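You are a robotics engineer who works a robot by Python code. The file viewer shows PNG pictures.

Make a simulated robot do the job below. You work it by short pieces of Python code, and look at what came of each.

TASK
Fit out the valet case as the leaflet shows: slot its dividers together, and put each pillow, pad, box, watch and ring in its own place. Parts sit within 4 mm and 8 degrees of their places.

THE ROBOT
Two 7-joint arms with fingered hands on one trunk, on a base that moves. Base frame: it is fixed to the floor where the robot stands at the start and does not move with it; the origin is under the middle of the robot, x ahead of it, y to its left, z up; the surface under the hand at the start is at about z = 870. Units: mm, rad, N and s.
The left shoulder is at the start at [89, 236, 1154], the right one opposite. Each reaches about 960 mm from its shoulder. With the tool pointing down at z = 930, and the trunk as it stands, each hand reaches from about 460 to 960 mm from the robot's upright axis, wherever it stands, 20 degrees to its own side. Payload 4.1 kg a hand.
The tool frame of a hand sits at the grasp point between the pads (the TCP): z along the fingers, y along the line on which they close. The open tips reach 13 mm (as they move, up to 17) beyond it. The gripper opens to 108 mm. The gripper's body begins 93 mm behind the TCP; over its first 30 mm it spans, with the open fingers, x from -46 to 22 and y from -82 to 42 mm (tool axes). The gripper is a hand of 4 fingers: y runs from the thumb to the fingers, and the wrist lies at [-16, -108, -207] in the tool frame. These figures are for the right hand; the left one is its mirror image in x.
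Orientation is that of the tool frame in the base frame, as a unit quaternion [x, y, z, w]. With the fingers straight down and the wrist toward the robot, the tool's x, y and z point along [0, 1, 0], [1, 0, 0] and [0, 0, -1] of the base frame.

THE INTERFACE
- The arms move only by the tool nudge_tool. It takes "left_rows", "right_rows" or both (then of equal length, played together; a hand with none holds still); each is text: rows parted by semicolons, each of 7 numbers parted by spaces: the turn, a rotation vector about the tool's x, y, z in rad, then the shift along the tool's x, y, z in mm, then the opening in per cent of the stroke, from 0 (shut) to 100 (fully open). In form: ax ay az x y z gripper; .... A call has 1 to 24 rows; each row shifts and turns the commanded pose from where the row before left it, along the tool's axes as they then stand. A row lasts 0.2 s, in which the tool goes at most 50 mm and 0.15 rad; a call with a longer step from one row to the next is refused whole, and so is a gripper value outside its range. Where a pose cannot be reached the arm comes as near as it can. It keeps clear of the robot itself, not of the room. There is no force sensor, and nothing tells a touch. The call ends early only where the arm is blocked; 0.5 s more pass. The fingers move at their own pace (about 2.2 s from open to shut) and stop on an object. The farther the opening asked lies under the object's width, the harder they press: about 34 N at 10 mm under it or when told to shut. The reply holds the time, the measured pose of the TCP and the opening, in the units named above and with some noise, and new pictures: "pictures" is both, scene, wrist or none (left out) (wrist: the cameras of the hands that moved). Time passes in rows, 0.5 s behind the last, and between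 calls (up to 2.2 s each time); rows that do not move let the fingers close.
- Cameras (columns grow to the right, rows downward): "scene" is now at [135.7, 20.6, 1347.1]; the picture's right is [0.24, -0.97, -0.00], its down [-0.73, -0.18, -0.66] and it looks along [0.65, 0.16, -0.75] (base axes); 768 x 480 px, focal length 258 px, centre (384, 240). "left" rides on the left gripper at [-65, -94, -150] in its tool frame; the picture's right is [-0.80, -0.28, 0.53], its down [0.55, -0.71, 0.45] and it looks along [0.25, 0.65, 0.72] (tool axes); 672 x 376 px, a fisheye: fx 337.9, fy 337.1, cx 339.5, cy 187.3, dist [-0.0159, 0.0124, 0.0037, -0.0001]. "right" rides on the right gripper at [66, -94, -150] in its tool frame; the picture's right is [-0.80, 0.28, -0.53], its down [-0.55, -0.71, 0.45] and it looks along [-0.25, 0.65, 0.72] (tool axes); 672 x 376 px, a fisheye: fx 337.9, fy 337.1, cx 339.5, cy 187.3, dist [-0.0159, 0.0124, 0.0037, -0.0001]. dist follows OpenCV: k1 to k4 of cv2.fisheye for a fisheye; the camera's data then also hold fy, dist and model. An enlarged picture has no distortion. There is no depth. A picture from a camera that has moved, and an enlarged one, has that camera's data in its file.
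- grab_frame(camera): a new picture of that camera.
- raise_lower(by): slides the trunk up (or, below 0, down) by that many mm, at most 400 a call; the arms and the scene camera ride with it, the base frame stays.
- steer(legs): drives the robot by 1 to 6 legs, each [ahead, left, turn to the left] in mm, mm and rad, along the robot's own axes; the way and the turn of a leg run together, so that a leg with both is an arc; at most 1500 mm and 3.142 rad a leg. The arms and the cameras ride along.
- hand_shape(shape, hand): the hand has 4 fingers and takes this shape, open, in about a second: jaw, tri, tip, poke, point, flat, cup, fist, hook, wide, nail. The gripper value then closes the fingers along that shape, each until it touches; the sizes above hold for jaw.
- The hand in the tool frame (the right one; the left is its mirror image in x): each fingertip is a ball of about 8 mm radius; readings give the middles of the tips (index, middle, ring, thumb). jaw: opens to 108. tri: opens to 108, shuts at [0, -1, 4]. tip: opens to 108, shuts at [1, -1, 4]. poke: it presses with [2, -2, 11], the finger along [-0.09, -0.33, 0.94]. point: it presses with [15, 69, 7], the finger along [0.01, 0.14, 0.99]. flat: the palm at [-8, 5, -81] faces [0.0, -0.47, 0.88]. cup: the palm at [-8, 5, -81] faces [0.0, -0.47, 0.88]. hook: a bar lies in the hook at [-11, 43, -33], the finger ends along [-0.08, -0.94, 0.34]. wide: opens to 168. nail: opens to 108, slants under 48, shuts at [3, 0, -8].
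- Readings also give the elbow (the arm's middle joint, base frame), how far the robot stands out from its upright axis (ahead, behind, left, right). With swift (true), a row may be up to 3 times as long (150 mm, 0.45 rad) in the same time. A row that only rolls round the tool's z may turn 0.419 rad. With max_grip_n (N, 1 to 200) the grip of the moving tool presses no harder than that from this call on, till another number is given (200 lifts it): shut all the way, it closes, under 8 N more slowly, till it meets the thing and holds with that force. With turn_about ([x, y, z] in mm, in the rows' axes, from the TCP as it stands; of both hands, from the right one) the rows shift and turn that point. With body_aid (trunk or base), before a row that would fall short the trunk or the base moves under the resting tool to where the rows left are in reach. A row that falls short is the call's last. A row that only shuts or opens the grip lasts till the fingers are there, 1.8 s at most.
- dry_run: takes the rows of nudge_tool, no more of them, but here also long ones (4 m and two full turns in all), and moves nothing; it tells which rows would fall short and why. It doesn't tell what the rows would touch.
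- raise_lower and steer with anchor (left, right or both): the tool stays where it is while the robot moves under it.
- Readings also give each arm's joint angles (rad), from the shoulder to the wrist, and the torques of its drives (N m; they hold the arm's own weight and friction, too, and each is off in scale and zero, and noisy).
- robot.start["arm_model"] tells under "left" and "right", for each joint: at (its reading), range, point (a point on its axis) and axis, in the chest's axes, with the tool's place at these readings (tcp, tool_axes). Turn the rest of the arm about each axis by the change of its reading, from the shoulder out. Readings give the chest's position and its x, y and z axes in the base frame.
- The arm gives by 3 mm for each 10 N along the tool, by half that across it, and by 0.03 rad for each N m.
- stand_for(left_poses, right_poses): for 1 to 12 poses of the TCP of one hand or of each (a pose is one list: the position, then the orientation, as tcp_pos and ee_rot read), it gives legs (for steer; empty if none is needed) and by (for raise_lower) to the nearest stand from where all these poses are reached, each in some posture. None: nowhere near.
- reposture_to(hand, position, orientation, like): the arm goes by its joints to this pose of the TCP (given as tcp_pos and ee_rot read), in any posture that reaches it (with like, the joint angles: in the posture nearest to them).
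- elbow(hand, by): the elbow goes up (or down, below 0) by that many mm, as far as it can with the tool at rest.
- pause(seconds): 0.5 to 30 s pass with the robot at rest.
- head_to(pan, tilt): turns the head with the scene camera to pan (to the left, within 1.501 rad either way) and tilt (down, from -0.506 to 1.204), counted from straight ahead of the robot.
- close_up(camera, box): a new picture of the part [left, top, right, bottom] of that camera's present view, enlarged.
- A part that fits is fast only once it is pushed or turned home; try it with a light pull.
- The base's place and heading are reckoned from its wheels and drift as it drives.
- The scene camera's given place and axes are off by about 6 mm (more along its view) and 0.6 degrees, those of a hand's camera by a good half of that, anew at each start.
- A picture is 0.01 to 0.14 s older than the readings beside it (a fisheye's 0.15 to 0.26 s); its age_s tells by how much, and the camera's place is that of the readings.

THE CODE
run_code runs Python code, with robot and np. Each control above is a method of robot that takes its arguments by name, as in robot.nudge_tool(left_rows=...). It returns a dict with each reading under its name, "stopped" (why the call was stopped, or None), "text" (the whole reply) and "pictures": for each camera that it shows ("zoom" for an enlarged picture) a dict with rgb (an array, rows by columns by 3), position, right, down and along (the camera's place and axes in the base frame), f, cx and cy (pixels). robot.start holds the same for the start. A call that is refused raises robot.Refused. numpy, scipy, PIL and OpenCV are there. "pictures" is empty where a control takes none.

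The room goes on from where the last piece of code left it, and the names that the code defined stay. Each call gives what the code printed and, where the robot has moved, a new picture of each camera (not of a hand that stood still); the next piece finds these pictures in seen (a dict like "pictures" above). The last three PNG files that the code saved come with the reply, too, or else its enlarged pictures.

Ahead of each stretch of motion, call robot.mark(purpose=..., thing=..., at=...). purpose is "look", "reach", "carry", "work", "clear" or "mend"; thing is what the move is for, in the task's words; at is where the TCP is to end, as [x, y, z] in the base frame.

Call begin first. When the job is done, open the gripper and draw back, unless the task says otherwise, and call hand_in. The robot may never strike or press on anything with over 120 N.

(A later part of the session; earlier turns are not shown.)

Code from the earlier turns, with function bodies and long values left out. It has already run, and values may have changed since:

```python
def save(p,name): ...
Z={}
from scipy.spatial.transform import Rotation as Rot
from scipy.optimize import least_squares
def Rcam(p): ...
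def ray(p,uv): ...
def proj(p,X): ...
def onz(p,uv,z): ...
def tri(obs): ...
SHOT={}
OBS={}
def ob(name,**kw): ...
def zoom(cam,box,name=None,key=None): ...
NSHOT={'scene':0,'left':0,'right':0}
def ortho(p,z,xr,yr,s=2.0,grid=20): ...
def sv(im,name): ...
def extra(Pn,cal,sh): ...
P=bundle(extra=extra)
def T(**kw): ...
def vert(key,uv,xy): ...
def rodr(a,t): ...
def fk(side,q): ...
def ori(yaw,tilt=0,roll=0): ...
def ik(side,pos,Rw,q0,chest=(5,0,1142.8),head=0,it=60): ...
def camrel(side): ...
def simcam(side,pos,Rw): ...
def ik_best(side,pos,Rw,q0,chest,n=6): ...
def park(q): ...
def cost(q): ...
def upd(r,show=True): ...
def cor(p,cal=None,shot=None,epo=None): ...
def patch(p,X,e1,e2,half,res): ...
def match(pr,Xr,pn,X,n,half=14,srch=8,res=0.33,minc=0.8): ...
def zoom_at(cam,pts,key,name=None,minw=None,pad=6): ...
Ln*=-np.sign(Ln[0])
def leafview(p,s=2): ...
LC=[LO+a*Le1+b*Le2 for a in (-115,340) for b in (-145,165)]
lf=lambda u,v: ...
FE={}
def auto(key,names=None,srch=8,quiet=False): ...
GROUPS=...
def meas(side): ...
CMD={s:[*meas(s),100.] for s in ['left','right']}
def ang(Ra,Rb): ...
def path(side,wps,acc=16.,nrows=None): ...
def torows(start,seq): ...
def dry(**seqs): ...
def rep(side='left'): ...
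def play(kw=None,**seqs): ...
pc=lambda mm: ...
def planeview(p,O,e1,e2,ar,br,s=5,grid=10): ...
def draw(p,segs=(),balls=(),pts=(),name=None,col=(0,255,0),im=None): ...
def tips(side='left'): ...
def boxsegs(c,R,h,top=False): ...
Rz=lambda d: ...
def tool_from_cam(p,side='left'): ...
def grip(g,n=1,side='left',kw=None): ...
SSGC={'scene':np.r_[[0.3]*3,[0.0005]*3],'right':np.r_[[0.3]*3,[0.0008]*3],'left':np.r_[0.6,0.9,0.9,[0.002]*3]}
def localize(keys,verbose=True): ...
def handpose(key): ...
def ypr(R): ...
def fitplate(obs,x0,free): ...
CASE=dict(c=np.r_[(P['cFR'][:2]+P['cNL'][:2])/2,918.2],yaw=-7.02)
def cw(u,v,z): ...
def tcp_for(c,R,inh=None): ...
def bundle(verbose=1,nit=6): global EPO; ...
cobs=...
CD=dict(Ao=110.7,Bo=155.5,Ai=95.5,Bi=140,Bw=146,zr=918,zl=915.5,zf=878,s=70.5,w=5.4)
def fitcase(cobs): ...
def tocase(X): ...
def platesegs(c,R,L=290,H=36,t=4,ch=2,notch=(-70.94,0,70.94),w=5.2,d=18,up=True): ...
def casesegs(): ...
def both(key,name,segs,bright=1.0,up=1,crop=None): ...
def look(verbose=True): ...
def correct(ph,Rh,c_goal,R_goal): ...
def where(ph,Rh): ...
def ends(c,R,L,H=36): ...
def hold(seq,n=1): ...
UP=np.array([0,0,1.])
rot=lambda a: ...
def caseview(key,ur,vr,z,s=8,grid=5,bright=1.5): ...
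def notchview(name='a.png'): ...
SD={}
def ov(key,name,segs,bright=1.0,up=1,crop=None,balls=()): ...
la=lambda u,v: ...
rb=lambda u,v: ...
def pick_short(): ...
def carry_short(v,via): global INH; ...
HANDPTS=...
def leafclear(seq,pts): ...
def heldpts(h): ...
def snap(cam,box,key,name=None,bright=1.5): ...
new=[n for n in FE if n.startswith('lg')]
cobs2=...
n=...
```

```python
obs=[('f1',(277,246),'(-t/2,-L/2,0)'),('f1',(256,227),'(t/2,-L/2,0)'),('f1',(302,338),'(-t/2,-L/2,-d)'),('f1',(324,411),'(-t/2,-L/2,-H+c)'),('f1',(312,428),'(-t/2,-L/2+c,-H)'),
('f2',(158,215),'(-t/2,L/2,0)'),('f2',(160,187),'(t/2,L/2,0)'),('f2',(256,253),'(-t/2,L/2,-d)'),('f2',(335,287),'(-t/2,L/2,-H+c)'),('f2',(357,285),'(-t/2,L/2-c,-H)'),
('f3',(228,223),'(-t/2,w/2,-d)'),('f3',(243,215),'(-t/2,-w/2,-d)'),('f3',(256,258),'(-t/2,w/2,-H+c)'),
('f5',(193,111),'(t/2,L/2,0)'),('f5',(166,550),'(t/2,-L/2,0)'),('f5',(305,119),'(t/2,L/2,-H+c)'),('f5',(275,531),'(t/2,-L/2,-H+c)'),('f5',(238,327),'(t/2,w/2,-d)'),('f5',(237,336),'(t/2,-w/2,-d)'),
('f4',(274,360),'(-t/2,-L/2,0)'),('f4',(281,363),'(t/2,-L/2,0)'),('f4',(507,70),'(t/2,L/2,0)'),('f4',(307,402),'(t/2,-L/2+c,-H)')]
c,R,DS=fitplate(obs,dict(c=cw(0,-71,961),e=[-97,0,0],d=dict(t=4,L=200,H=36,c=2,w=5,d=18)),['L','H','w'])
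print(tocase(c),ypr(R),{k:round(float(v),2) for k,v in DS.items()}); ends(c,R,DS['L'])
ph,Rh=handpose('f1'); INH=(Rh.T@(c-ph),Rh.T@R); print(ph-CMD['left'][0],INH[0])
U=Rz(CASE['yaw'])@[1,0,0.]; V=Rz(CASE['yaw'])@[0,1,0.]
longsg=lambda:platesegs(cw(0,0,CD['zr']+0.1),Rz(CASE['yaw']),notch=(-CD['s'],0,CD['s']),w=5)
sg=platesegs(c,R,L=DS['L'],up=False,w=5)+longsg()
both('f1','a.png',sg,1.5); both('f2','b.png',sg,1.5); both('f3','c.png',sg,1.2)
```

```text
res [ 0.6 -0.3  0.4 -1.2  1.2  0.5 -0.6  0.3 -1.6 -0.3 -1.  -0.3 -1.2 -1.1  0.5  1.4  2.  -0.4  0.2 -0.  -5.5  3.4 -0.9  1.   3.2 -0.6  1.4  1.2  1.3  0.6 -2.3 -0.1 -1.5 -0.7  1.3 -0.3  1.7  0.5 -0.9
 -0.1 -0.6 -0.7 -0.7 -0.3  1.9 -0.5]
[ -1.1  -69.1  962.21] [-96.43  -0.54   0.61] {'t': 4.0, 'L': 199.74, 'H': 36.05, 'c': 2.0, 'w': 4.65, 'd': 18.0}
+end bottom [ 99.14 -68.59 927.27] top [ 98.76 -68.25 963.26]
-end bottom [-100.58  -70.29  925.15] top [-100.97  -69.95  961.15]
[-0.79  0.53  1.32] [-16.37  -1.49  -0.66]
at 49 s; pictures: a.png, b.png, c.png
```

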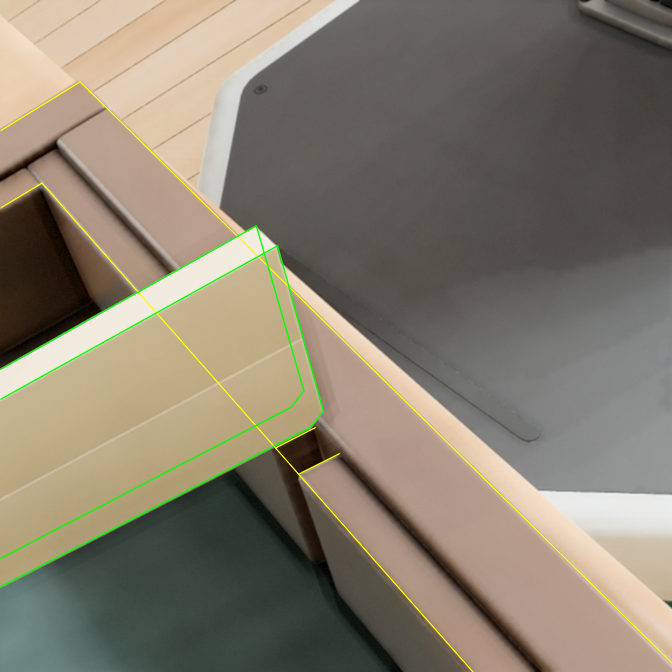

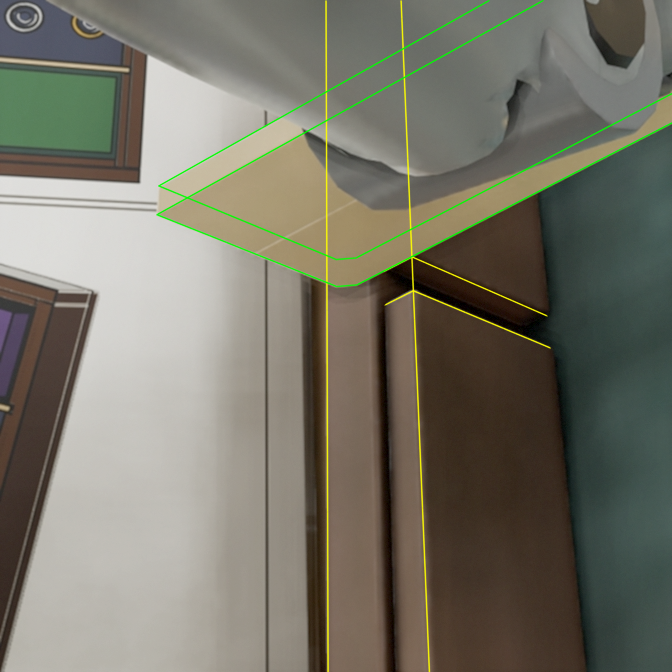

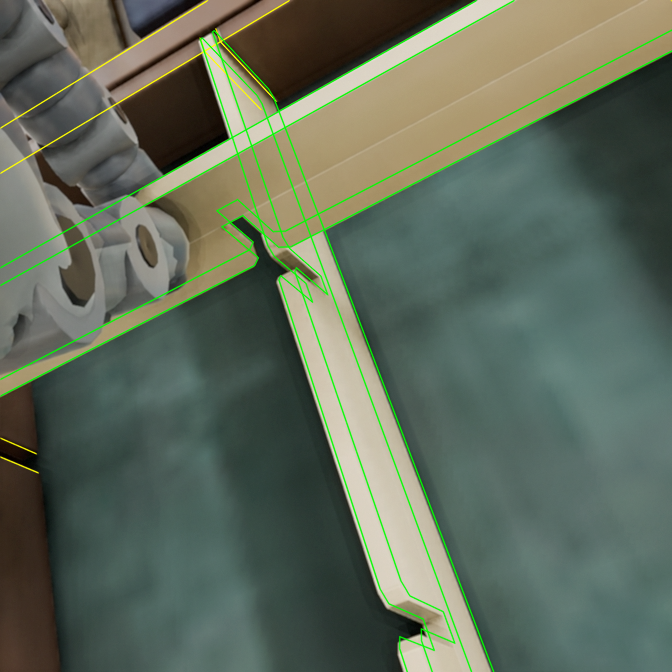

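```python
def localize(keys,verbose=True):
    sh=Z[keys[0]]['shot']; cam=Z[keys[0]]['cam']; sg=SSGC[cam]*(1.5 if cam=='left' else 1)
    L=[(k,[n for n in OBS if k in OBS[n] and n in P and (len(OBS[n])>2 or n in FE)]) for k in keys]; L=[(k,ns) for k,ns in L if ns]
    def res(x):
        return np.concatenate([x]+[((proj(cor(Z[k],None,{sh:x*sg}),np.array([P[n] for n in ns]))-np.array([OBS[n][k] for n in ns]))/0.6).ravel() for k,ns in L])
    s=least_squares(res,np.zeros(6),loss='cauchy',f_scale=2.); s=least_squares(res,least_squares(res,np.zeros(6),loss='soft_l1').x,loss='cauchy',f_scale=2.); SHOT[sh]=s.x*sg
    if verbose: print(sh,'n',sum(len(ns) for k,ns in L),'shot',SHOT[sh][:3],np.degrees(SHOT[sh][3:]),'px med/max',(np.median(np.abs(s.fun[6:]))*0.6).round(2) if L else None,(np.abs(s.fun[6:]).max()*0.6).round(1) if L else None)
def addfeat(n,key,X,nrm=(0,0,1),half=6,**kw):
    X=np.array(X,float); FE[n]=dict(ref=key,n=nrm,half=half,**kw); P[n]=X; OBS[n]={key:proj(cor(Z[key]),X)}
zoom('left',[440,85,540,185],None,'t1'); zoom('left',[555,250,640,340],None,'t2'); zoom('left',[330,90,450,200],None,'t3')
d=CD; TMP=[]
for n,k,X,h in [('t_nr','t1',cw(-d['Ao']+7,-d['Bo']+7,d['zr']),9),('t_ns2','t2',cw(-98,0,d['zl']),6),('t_ln2','f3',cw(0,-2,d['zr']),4),('t_lr','f3',cw(0,-146,d['zr']),6),('t_fs3','f2',cw(99,-64,d['zl']),4),('t_ns3','f1',cw(-98,-63,d['zl']),4),('t_peg','t3',P['peg1n']-UP*4,8)]:
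    addfeat(n,k,X,half=h,minc=0.8); TMP.append(n)
goal=lambda zb: (cw(0,-CD['s'],zb+36),Rz(CASE['yaw']-90))
pc_,Rc_=correct(ph,Rh,*goal(919.3)); print(pc_-CMD['left'][0])
play(left=hold(path('left',[dict(p=pc_,R=Rc_,v=3)])))
def check_short():
    global ph,Rh,c,R
    ph,Rh=look(); c,R=where(ph,Rh); ends(c,R,199.8); sg=platesegs(c,R,L=199.8,up=False,w=5)
    zoom('left',[490,135,570,225],None,'e1'); zoom('left',[235,280,315,360],None,'e2'); both('e1','a.png',sg,1.5); both('e2','b.png',sg,1.5)
check_short()
```

```text
[ 0.89 -1.73 -7.09]
t 50.1 rows 4
left meas [586.  268.5 953.4] -cmd [-2.16  0.89  0.09] rot err deg [-0.17 -0.15 -0.05] w 1.0 chest z 1359.8 elbow [286.0, 406.4, 1268.9]
left24 n 6 shot [0.42 1.11 1.66] [-0.08  0.02  0.06] px med/max 0.49 9.0
hand true [588.03 268.48 954.89] -cmd [-0.13  0.87  1.58] rot [-0.16 -0.12  0.08]
+end bottom [100.67 -70.4  919.94] top [100.5  -70.21 955.94]
-end bottom [-99.13 -70.26 919.03] top [-99.29 -70.07 955.02]
at 50 s; pictures: scene, left, a.png, b.png
```

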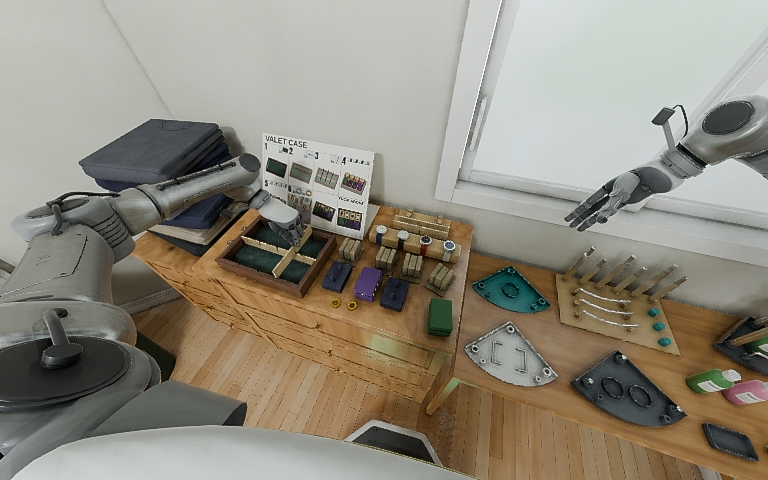

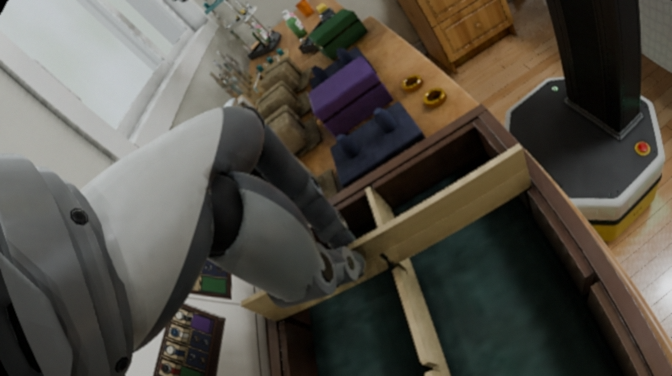

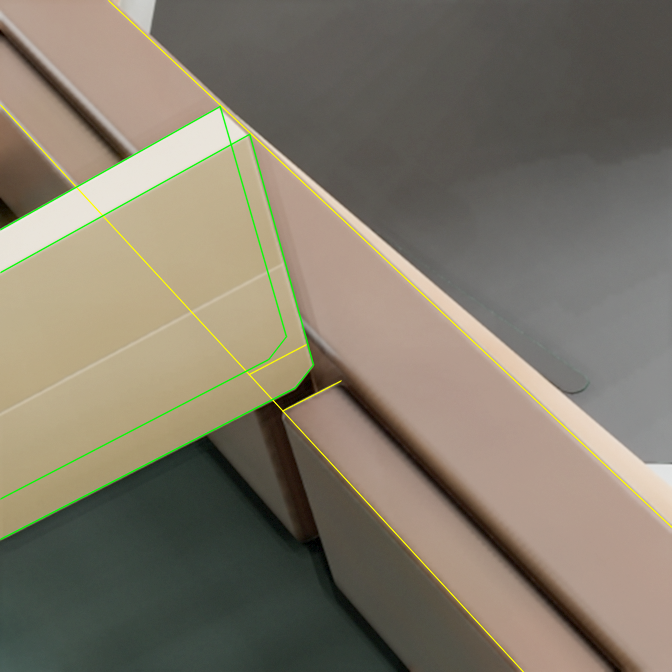

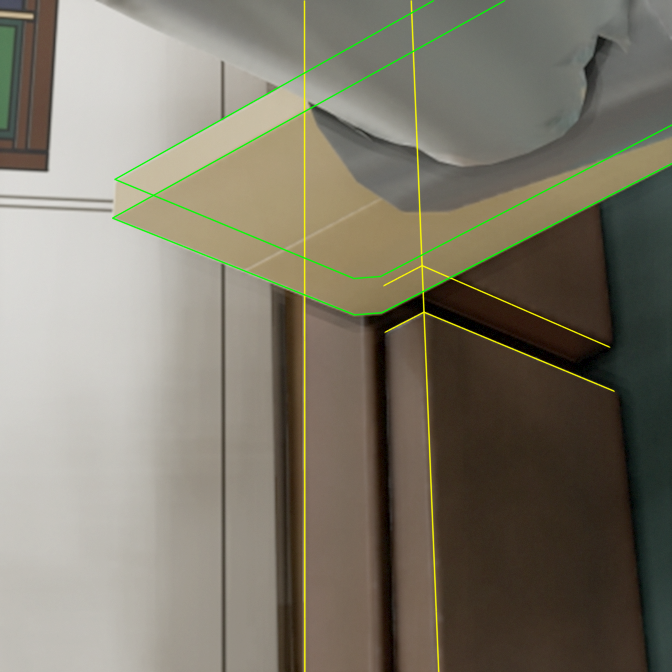

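```python
p0,R0,_=CMD['left']; b=p0-U*0.7-V*0.2
play(left=hold([(b-UP*0.3,R0,0),(b-UP*2,R0,0),(b-UP*4.5,R0,0),(b-UP*8,R0,0)]))
check_short()
```

```text
t 51.6 rows 5
left meas [586.  268.1 946.5] -cmd [-1.45  0.61  1.19] rot err deg [-0.05 -0.15 -0.05] w 1.0 chest z 1359.8 elbow [290.7, 399.5, 1265.3]
left25 n 5 shot [ 0.07  0.16 -0.43] [-0.03 -0.    0.03] px med/max 0.47 6.2
hand true [587.45 267.35 947.11] -cmd [ 0.   -0.14  1.8 ] rot [ 0.05 -0.24  0.04]
+end bottom [100.28 -71.51 912.3 ] top [100.06 -71.46 948.3 ]
-end bottom [-99.51 -71.24 911.06] top [-99.73 -71.19 947.05]
at 52 s; pictures: scene, left, a.png, b.png
```

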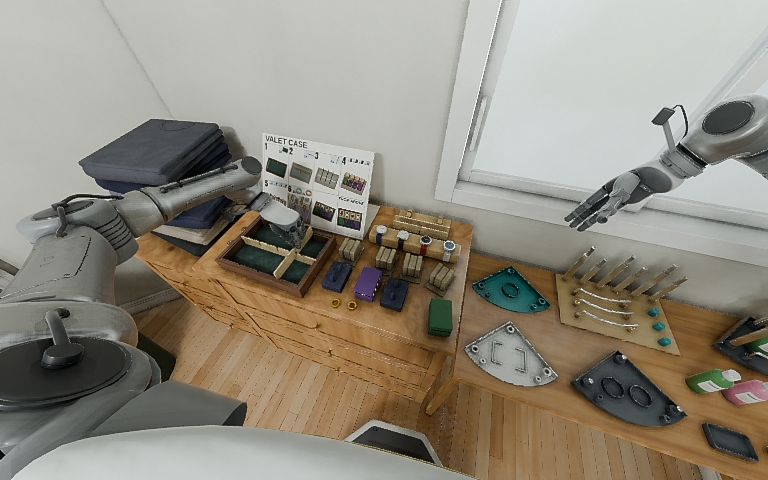

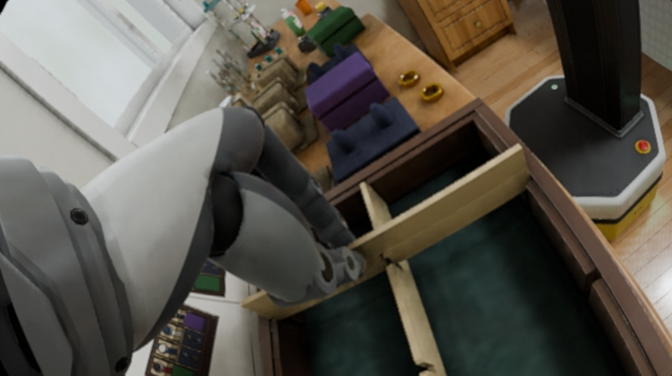

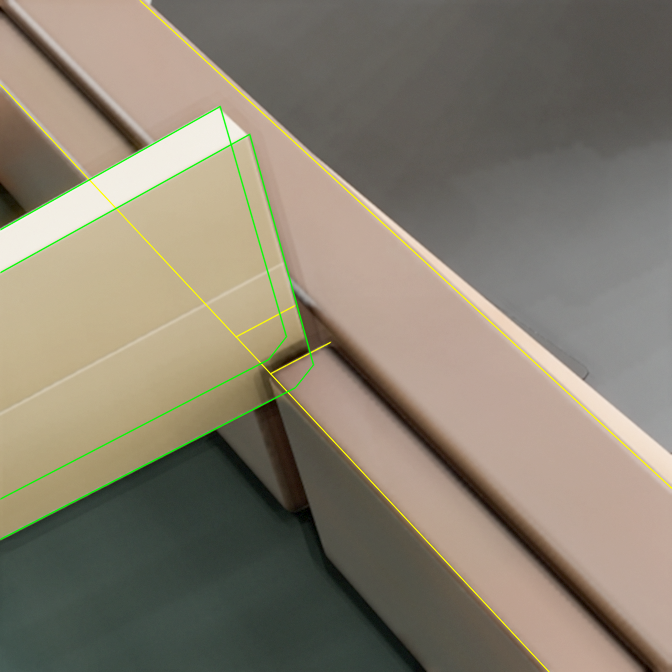

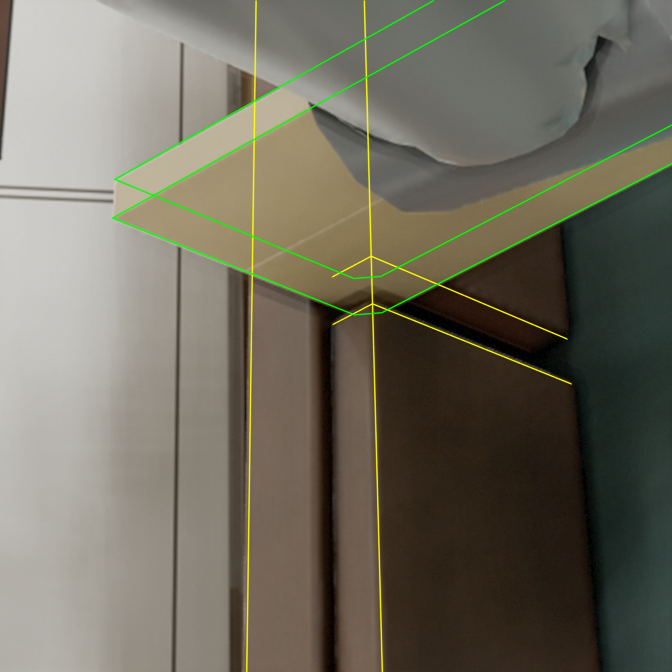

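```python
p0,R0,_=CMD['left']; R1=rodr(V,np.radians(0.3))@R0
play(left=hold(path('left',[dict(p=p0+V*0.3-U*0.2-UP*15,R=R1,v=4,r=0),dict(p=p0+V*0.3-U*0.2-UP*28.5,v=6)])))
check_short()
```

```text
t 53.7 rows 8
left meas [585.9 267.6 917.2] -cmd [-1.38 -0.22  0.39] rot err deg [ 0.27  0.11 -0.09] w 1.0 chest z 1359.9 elbow [295.1, 391.8, 1248.4]
left26 n 5 shot [-1.08  0.71  0.5 ] [ 0.14 -0.13  0.46] px med/max 0.35 5.6
hand true [588.01 268.46 919.  ] -cmd [0.72 0.64 2.19] rot [0.43 0.58 0.3 ]
+end bottom [ 99.98 -69.8  882.51] top [100.48 -69.92 918.5 ]
-end bottom [-99.8  -70.43 885.3 ] top [-99.3  -70.55 921.29]
at 54 s; pictures: scene, left, a.png, b.png
```

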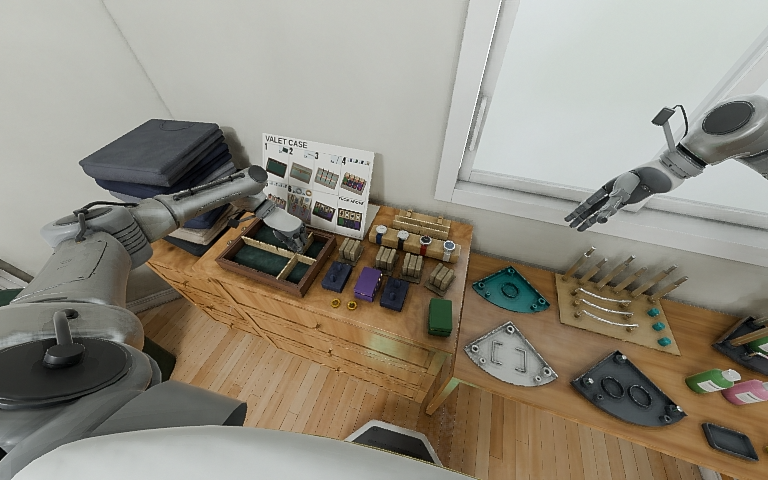

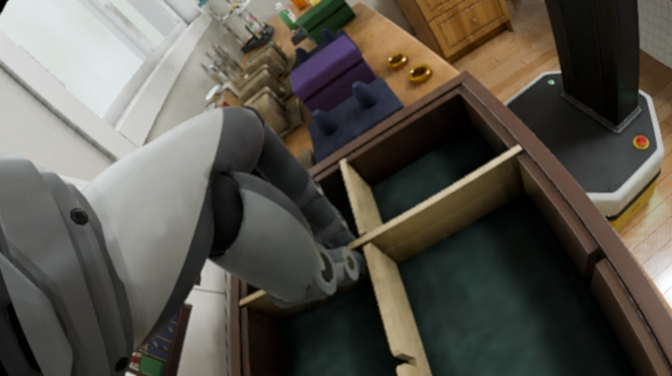

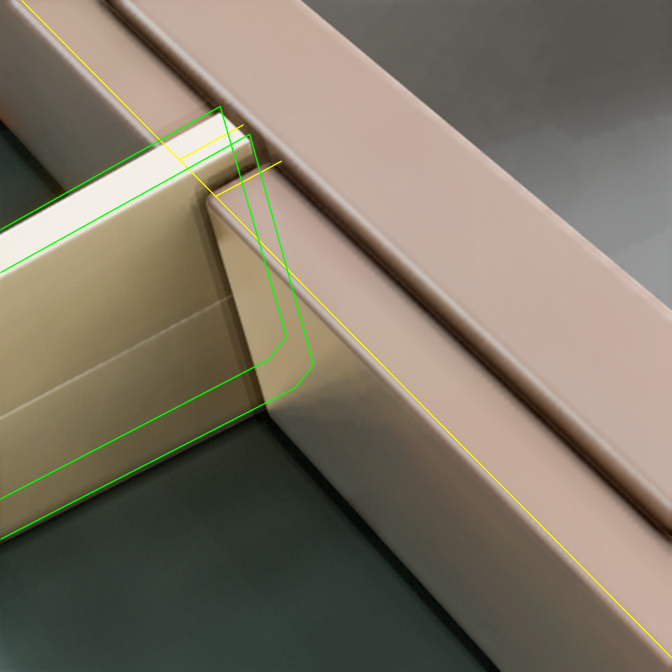

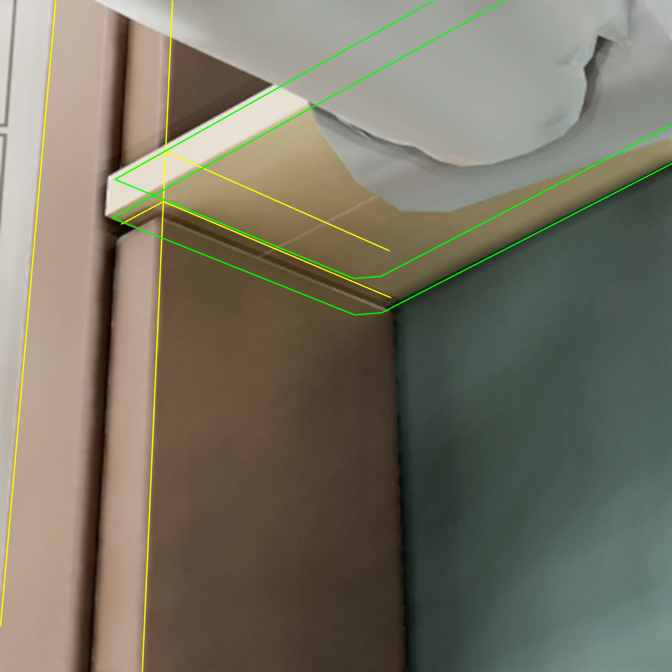

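```python
for n in TMP: FE[n]['gone']=True
zoom('right',[110,30,235,110],None,'e2'); zoom('right',[90,80,230,170],None,'rw'+str(NSHOT['right'])); auto('rw'+str(NSHOT['right'])); localize(['rw'+str(NSHOT['right'])])
sg=sum([platesegs(SD[i]['c'],SD[i]['R'],L=200,up=False) for i in (1,2)],[])
ov('e2','a.png',sg,1.2,2,(100,230,600,500)); snap('scene',[235,212,343,290],'f4','b.png');
```

```text
rw26 matched 4
right26 n 4 shot [-0.1   0.1  -0.03] [0.02 0.02 0.02] px med/max 0.05 0.2
at 54 s; pictures: a.png, b.png
```

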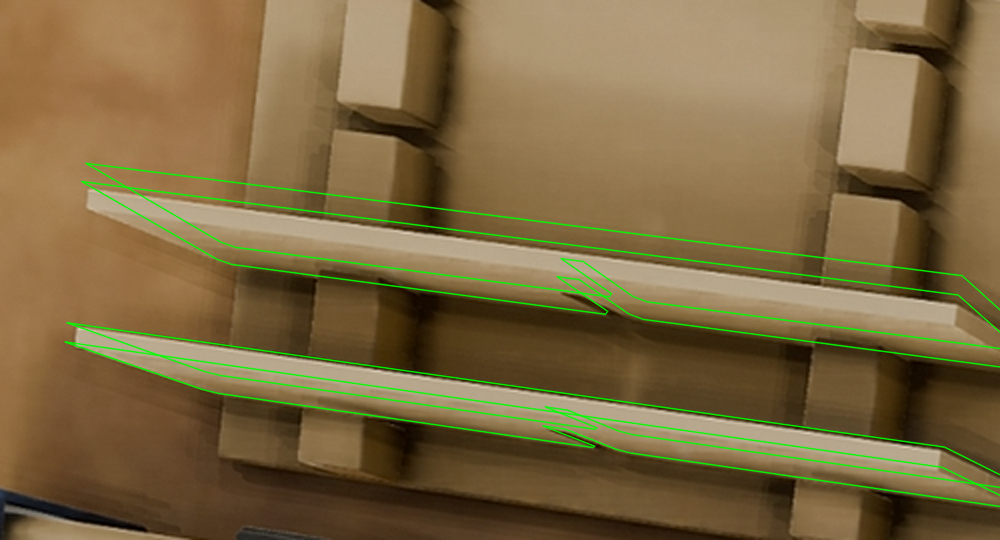

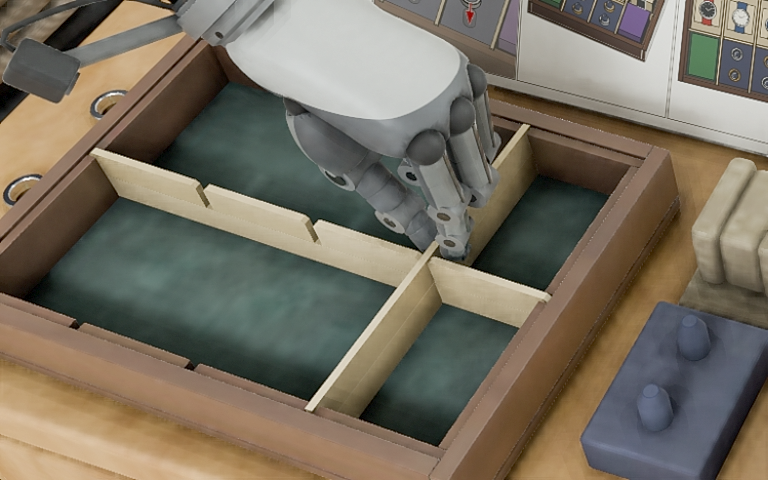

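```python
q=cor(Z['e2']); bp=lambda u,v:onz(q,(100+u/2,230+v/2),912.0)
for i,(l,r_) in {2:((88,198),(957,315)),1:((76,337),(940,458))}.items():
    a,b=bp(*l),bp(*r_); d_=a-b; yw=-np.degrees(np.arctan2(d_[0],d_[1])); SD[i].update(c=(a+b)/2,R=Rz(yw)); print(i,(a+b)/2,yw,np.linalg.norm(d_))
def fetch_short(i):
    robot.mark(purpose='clear',thing='short divider',at=(CMD['left'][0]+UP*40).tolist())
    grip(pc(11),1)
    RL=ori(-5.0,8); p0,R0,_=CMD['left']
    g=SD[i]['c']+SD[i]['R']@[0,15,0]+[-1.3,0,0]; g[2]=910.8
    robot.mark(purpose='reach',thing='short divider',at=g.tolist())
    Rm=R0@Rot.from_rotvec(Rot.from_matrix(R0.T@RL).as_rotvec()*0.55).as_matrix()
    s=path('left',[dict(p=p0+UP*55,v=25,r=35),dict(p=(680,40,985),R=Rm,r=90),dict(p=g+UP*50,R=RL,r=25),dict(p=g+UP*20,v=16,r=0),dict(p=g,v=8)])
    print(len(s),leafclear(s,HANDPTS)); play(left=s)
    r=grip(0,1,kw=dict(max_grip_n=20)); print(r['left_fingertips'])
fetch_short(2)
```

```text
2 [ 819.18 -100.82  912.  ] -4.957742425662781 199.97613795684137
1 [790.72 -98.81 912.  ] -4.75123708110753 199.86676890353172
t 55.2 rows 1
left meas [586.7 266.4 917.1] -cmd [-0.58 -1.42  0.29] rot err deg [ 0.27  0.11 -0.09] w 12.5 chest z 1359.8 elbow [296.0, 390.0, 1250.8]
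19 36.295517034096726
t 60.0 rows 19
left meas [818.5 -87.5 910.2] -cmd [-0.67 -1.63 -0.6 ] rot err deg [ 0.2   0.03 -0.11] w 12.1 chest z 1359.6 elbow [404.7, 138.2, 1145.4]
t 61.1 rows 1
left meas [818.7 -87.2 910. ] -cmd [-0.47 -1.33 -0.8 ] rot err deg [ 0.2   0.03 -0.11] w 1.2 chest z 1359.5 elbow [404.7, 138.2, 1145.4]
[[-2.0, 5.3, 4.2], [9.6, -4.0, -52.6], [27.9, -8.3, -62.0], [-0.6, -9.8, 3.1]]
at 61 s; pictures: scene, left
```

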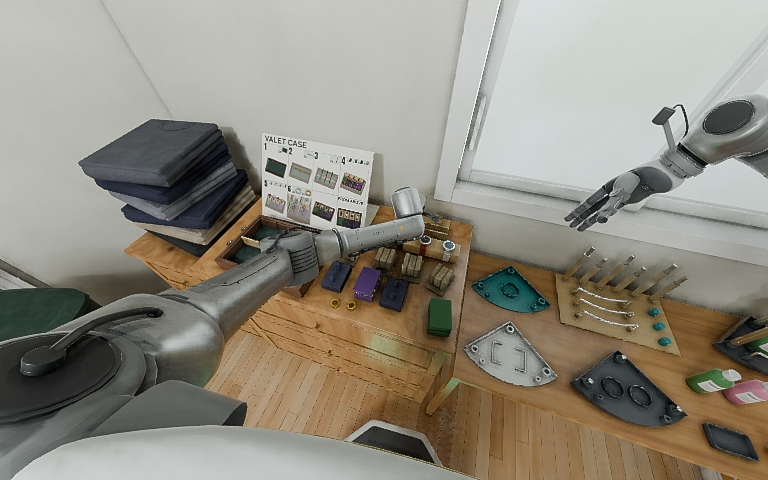

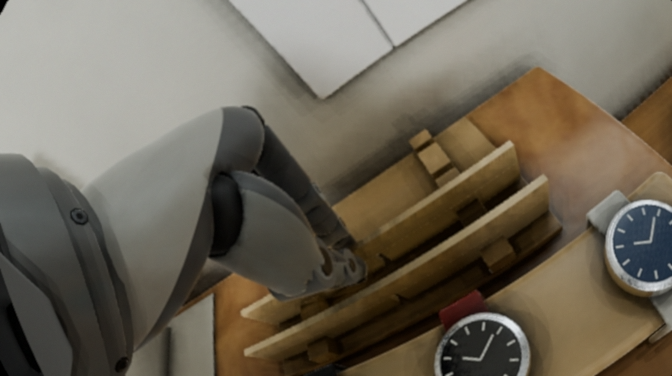

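```python
INH_S=(INH[0].copy(),INH[1].copy())
def carry_short(v,via):
    global INH
    INH=INH_S
    pt,Rt=tcp_for(cw(0,v,918.9+3.5+36),Rz(CASE['yaw']-90)); pt=pt-[-0.3,0.5,1.5]; p1,R1,_=CMD['left']
    robot.mark(purpose='carry',thing='short divider',at=(pt-UP*40).tolist())
    Rm=R1@Rot.from_rotvec(Rot.from_matrix(R1.T@Rt).as_rotvec()*0.45).as_matrix()
    s=path('left',[dict(p=p1+[0,0,14],v=8,r=0),dict(p=p1+[0,0,80],v=26,r=32),dict(p=via,R=Rm,r=90,v=42),dict(p=pt+[0,0,26],R=Rt,v=42,r=22),dict(p=pt,v=12)],acc=14)
    cl=min(leafclear(s,HANDPTS),leafclear(s,heldpts((2,100,36)))); print(len(s),cl); assert cl>15
    return hold(s)
r=play(left=carry_short(0,(650,30,995))); print(r['left_fingertips'])
snap('left',[480,125,575,230],'f1','a.png'); snap('left',[230,275,325,370],'f2','b.png'); snap('left',[345,130,465,376],'f3')
snap('scene',[225,205,333,283],'f4','c.png')
n=str(NSHOT['left']); zoom_at('scene',LC,'sleaf'+n); auto('sleaf'+n); localize(['sleaf'+n])
```

```text
20 25.07459082300662
t 66.7 rows 21
left meas [594.8 337.7 958.4] -cmd [-1.38 -0.    2.17] rot err deg [ 0.01 -0.02  0.05] w 0.0 chest z 1363.1 elbow [303.7, 395.9, 1275.5]
[[-2.0, 5.3, 4.2], [9.2, -2.3, -64.6], [26.7, -3.5, -70.9], [-0.8, -8.2, 1.7]]
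sleaf30 matched 47
scene30 n 47 shot [-0.1   0.01  0.  ] [0.01 0.01 0.  ] px med/max 0.04 6.8
at 67 s; pictures: scene, left, a.png, b.png, c.png
```

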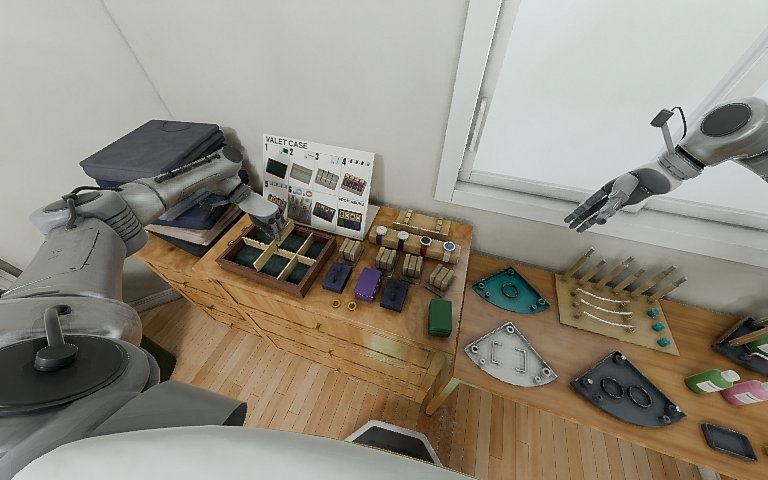

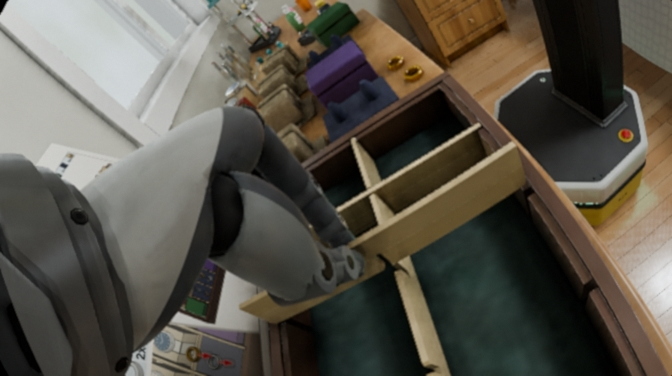

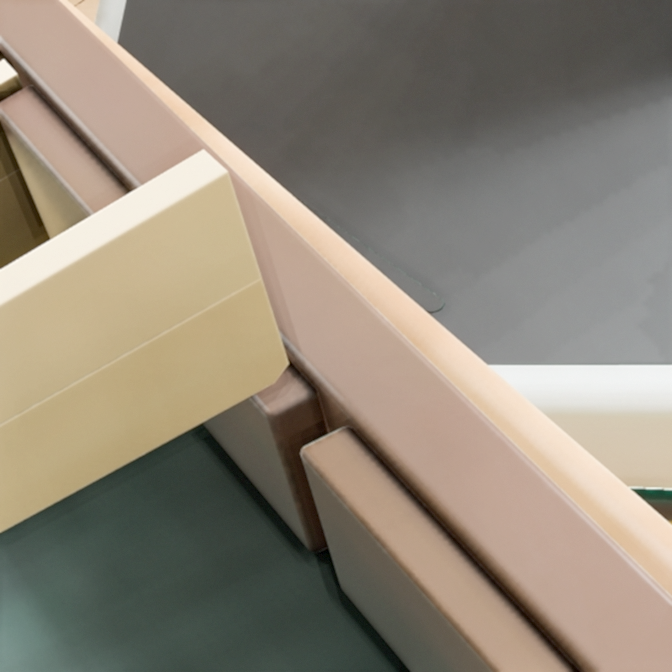

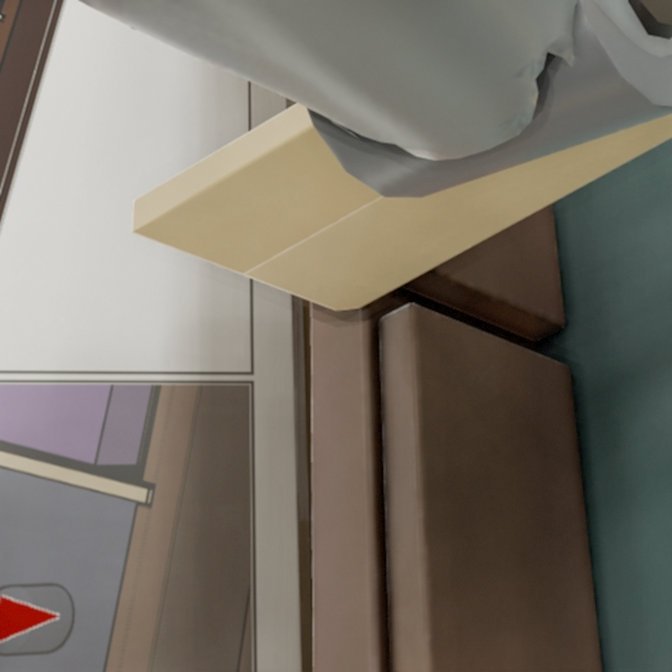

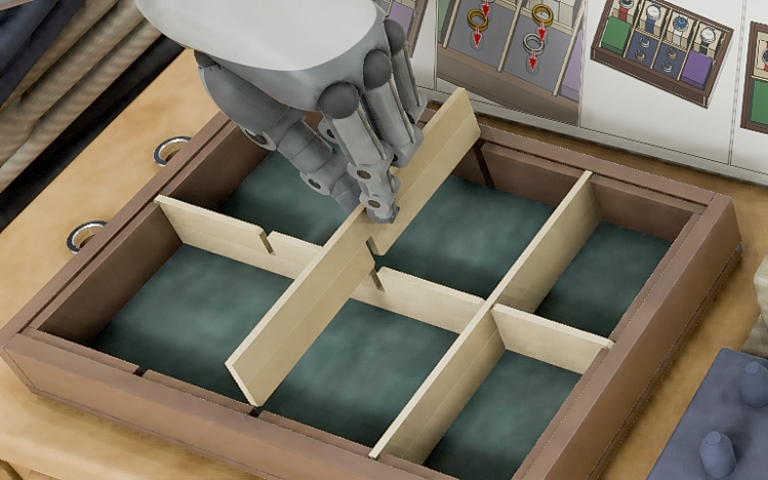

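```python
def localize2(keys,picks,verbose=True):
    """shot pose from automatic features plus picked case points (key,uv,expr)"""
    sh=Z[keys[0]]['shot']; sg=SSGC['left']*1.5
    L=[(k,[n for n in OBS if k in OBS[n] and n in FE]) for k in keys]; L=[(k,ns) for k,ns in L if ns]
    def res(x):
        return np.concatenate([x]+[((proj(cor(Z[k],None,{sh:x*sg}),np.array([P[n] for n in ns]))-np.array([OBS[n][k] for n in ns]))/0.8).ravel() for k,ns in L]+[(proj(cor(Z[k],None,{sh:x*sg}),cw(*eval(e,{},CD)))-uv)/1.5 for k,uv,e in picks])
    s=least_squares(res,np.zeros(6),loss='soft_l1'); SHOT[sh]=s.x*sg
    if verbose: print(sh,'auto',sum(len(ns) for k,ns in L),'shot',SHOT[sh][:3],np.degrees(SHOT[sh][3:]),'pick res',(s.fun[len(s.fun)-2*len(picks):]*1.5).round(1))
def leafshot():
    k='lleaf%d'%NSHOT['left']; zoom('left',[130,255,260,376],None,k); auto(k,[n for n in FE if n[:2] in('lf','lg')],srch=4); return k
k=leafshot()
snap('left',[420,50,520,150],'f7','a.png')
localize2([k],[('f1',(299,451),'(-Ai,w/2,zl)'),('f2',(415,303),'(Ai,w/2,zl)')])
def fitshort(obs,v):
    global c,R,ph,Rh,INH
    c,R,_=fitplate(obs,dict(c=cw(0,v,960),e=[-97,0,0],d=dict(t=4,L=199.8,H=36,c=2,w=5,d=18)),[])
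    print(ypr(R)); ends(c,R,199.8); ph,Rh=handpose('f1'); INH=(Rh.T@(c-ph),Rh.T@R); print(ph-CMD['left'][0],INH[0])
obs=[('f1',(227,171),'(-t/2,-L/2,0)'),('f1',(204,149),'(t/2,-L/2,0)'),('f1',(262,278),'(-t/2,-L/2,-d)'),('f1',(289,363),'(-t/2,-L/2,-H+c)'),('f1',(274,383),'(-t/2,-L/2+c,-H)'),
('f2',(133,232),'(-t/2,L/2,0)'),('f2',(135,201),'(t/2,L/2,0)'),('f2',(246,273),'(-t/2,L/2,-d)'),('f2',(336,310),'(-t/2,L/2,-H+c)'),('f2',(360,309),'(-t/2,L/2-c,-H)'),
('f4',(225,364),'(-t/2,-L/2,0)'),('f4',(232,366),'(t/2,-L/2,0)'),('f4',(465,89),'(t/2,L/2,0)'),('f4',(259,406),'(t/2,-L/2+c,-H)')]
fitshort(obs,0)
sg=platesegs(c,R,L=199.8,up=False,w=5); both('f1','a.png',sg,1.5); both('f2','b.png',sg,1.5); both('f4','c.png',sg,1.3,2.2,(180,70,520,430))
```

```text
lleaf30 matched 3
left30 auto 3 shot [-0.65 -0.07  0.25] [ 0.04 -0.    0.09] pick res [ 0.2  0.1 -2.5 -1.5]
res [ 1.2 -0.  -0.4 -0.3  0.   0.7 -0.5  0.2  0.2 -0.4  0.  -0.3 -0.3 -1.5 -0.1  2.3  1.2  0.5 -0.2 -0.7  0.4 -1.4  0.5 -1.1 -0.5 -0.9  3.1 -0.7]
[-95.33   0.51  -0.54]
+end bottom [101.22   1.66 922.79] top [101.57   1.34 958.79]
-end bottom [-98.5   -3.9  924.69] top [-98.15  -4.21 960.69]
[-0.73 -0.02  2.7 ] [-14.35  -0.59  -0.66]
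at 67 s; pictures: a.png, b.png, c.png
```

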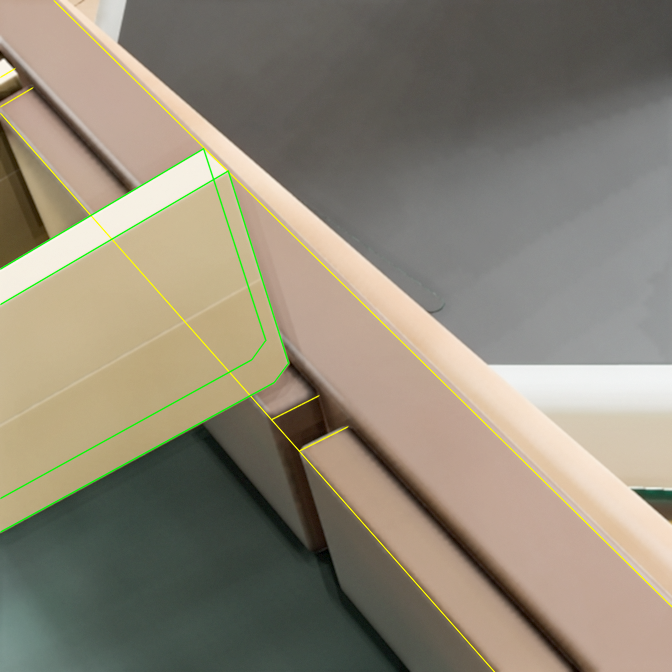

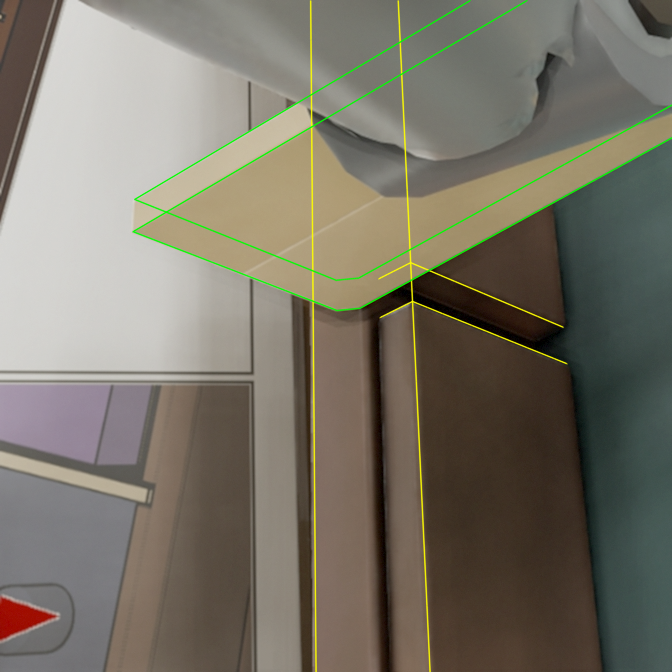

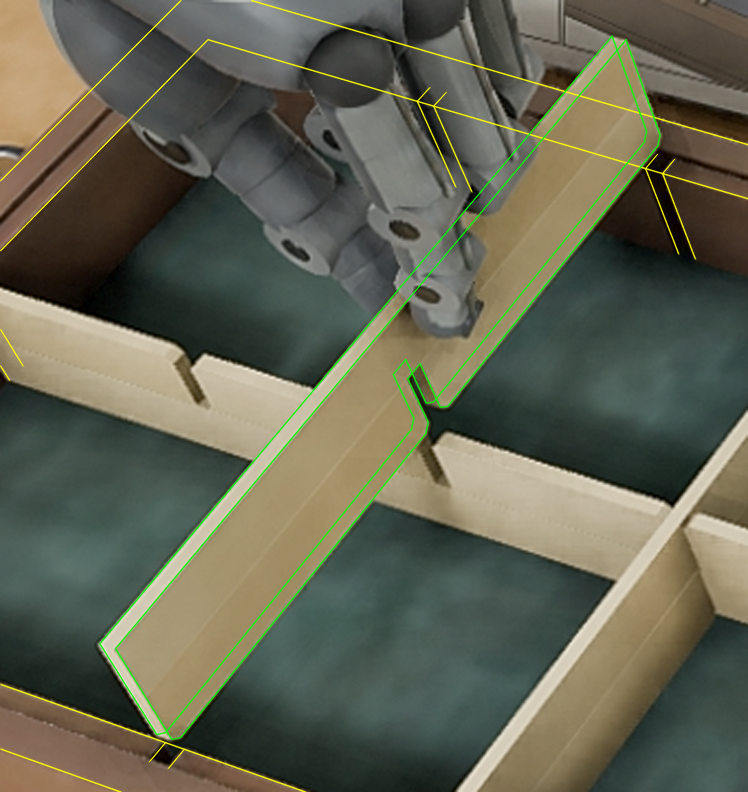

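```python
def to_goal(v,zb=919.3):
    pc_,Rc_=correct(ph,Rh,cw(0,v,zb+36),Rz(CASE['yaw']-90)); print(pc_-CMD['left'][0])
    play(left=hold(path('left',[dict(p=pc_,R=Rc_,v=3)])))
    k=leafshot(); snap('left',[495,150,565,220],'e1','a.png'); snap('left',[245,285,315,355],'e2','b.png'); return k
k=to_goal(0)
```

```text
[-1.57  1.23 -4.3 ]
t 68.2 rows 5
left meas [593.5 339.  953. ] -cmd [-1.11  0.07  1.07] rot err deg [ 0.1   0.13 -0.17] w 0.0 chest z 1363.1 elbow [307.2, 389.1, 1268.4]
lleaf31 matched 3
at 68 s; pictures: scene, left, a.png, b.png
```

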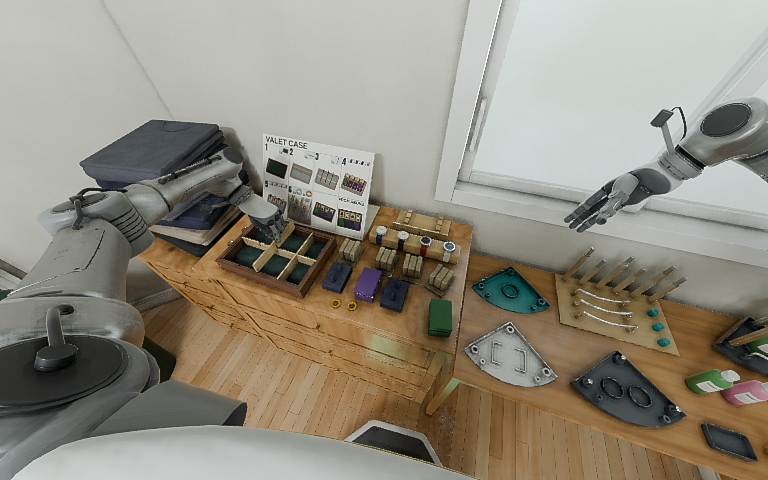

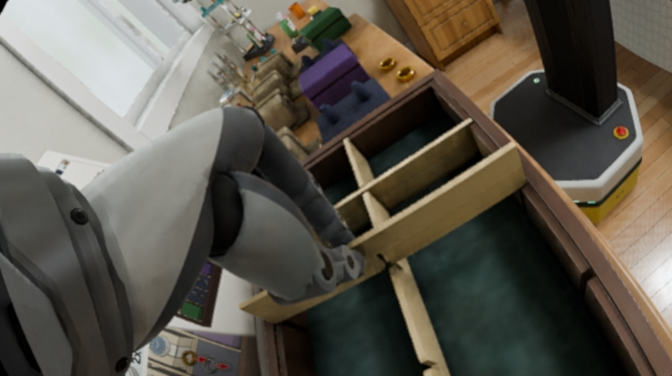

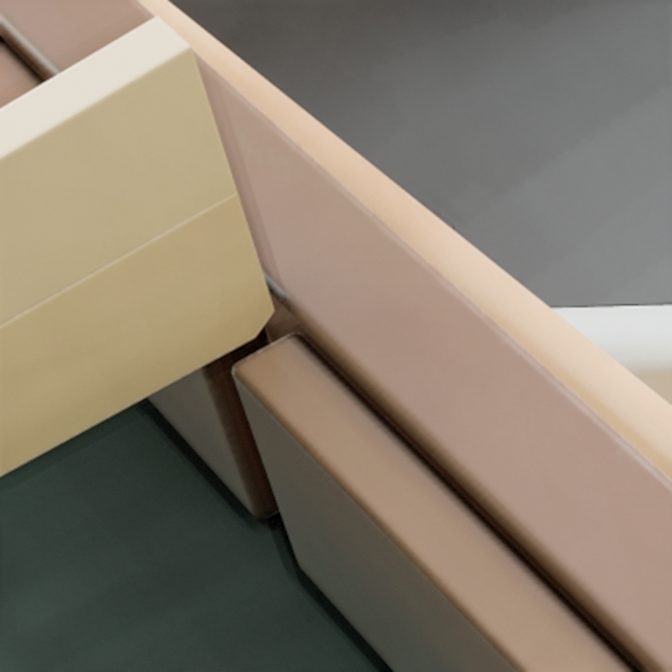

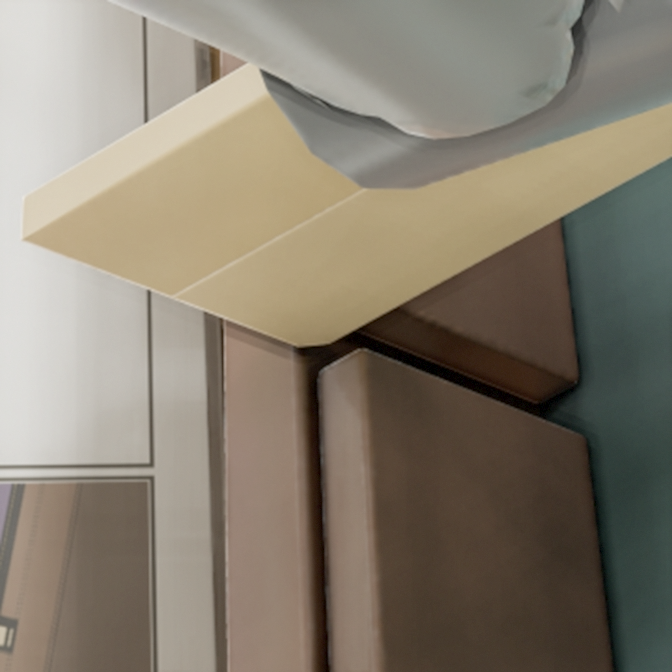

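```python
def resid(k,pn,pf,v):
    global ph,Rh,c,R
    localize2([k],[('e1',pn,'(-Ai,%f+w/2,zl)'%v),('e2',pf,'(Ai,%f+w/2,zl)'%v)])
    ph,Rh=handpose('e1'); c,R=where(ph,Rh); print(ph-CMD['left'][0]); ends(c,R,199.8)
    n=str(NSHOT['left']); zoom_at('scene',LC,'sleaf'+n); auto('sleaf'+n,quiet=True); localize(['sleaf'+n],False); zoom_at('scene',[cw(-100,v,917),cw(100,v,960)],'e3',minw=(96,60))
    sg=platesegs(c,R,L=199.8,up=False,w=5); both('e1','a.png',sg,1.5); both('e2','b.png',sg,1.5); both('e3','c.png',sg,1.3,2,(190,0,580,480))
resid(k,(231,367),(363,347),0)
```

```text
left31 auto 3 shot [-0.39 -1.07  0.52] [0.02 0.04 0.14] pick res [ 0.1  0.1 -0.6 -1.5]
[-0.59  0.2   2.11]
+end bottom [ 99.92  -0.18 918.5 ] top [100.01  -0.08 954.5 ]
-end bottom [-99.88   0.56 918.97] top [-99.79   0.66 954.97]
at 68 s; pictures: a.png, b.png, c.png
```

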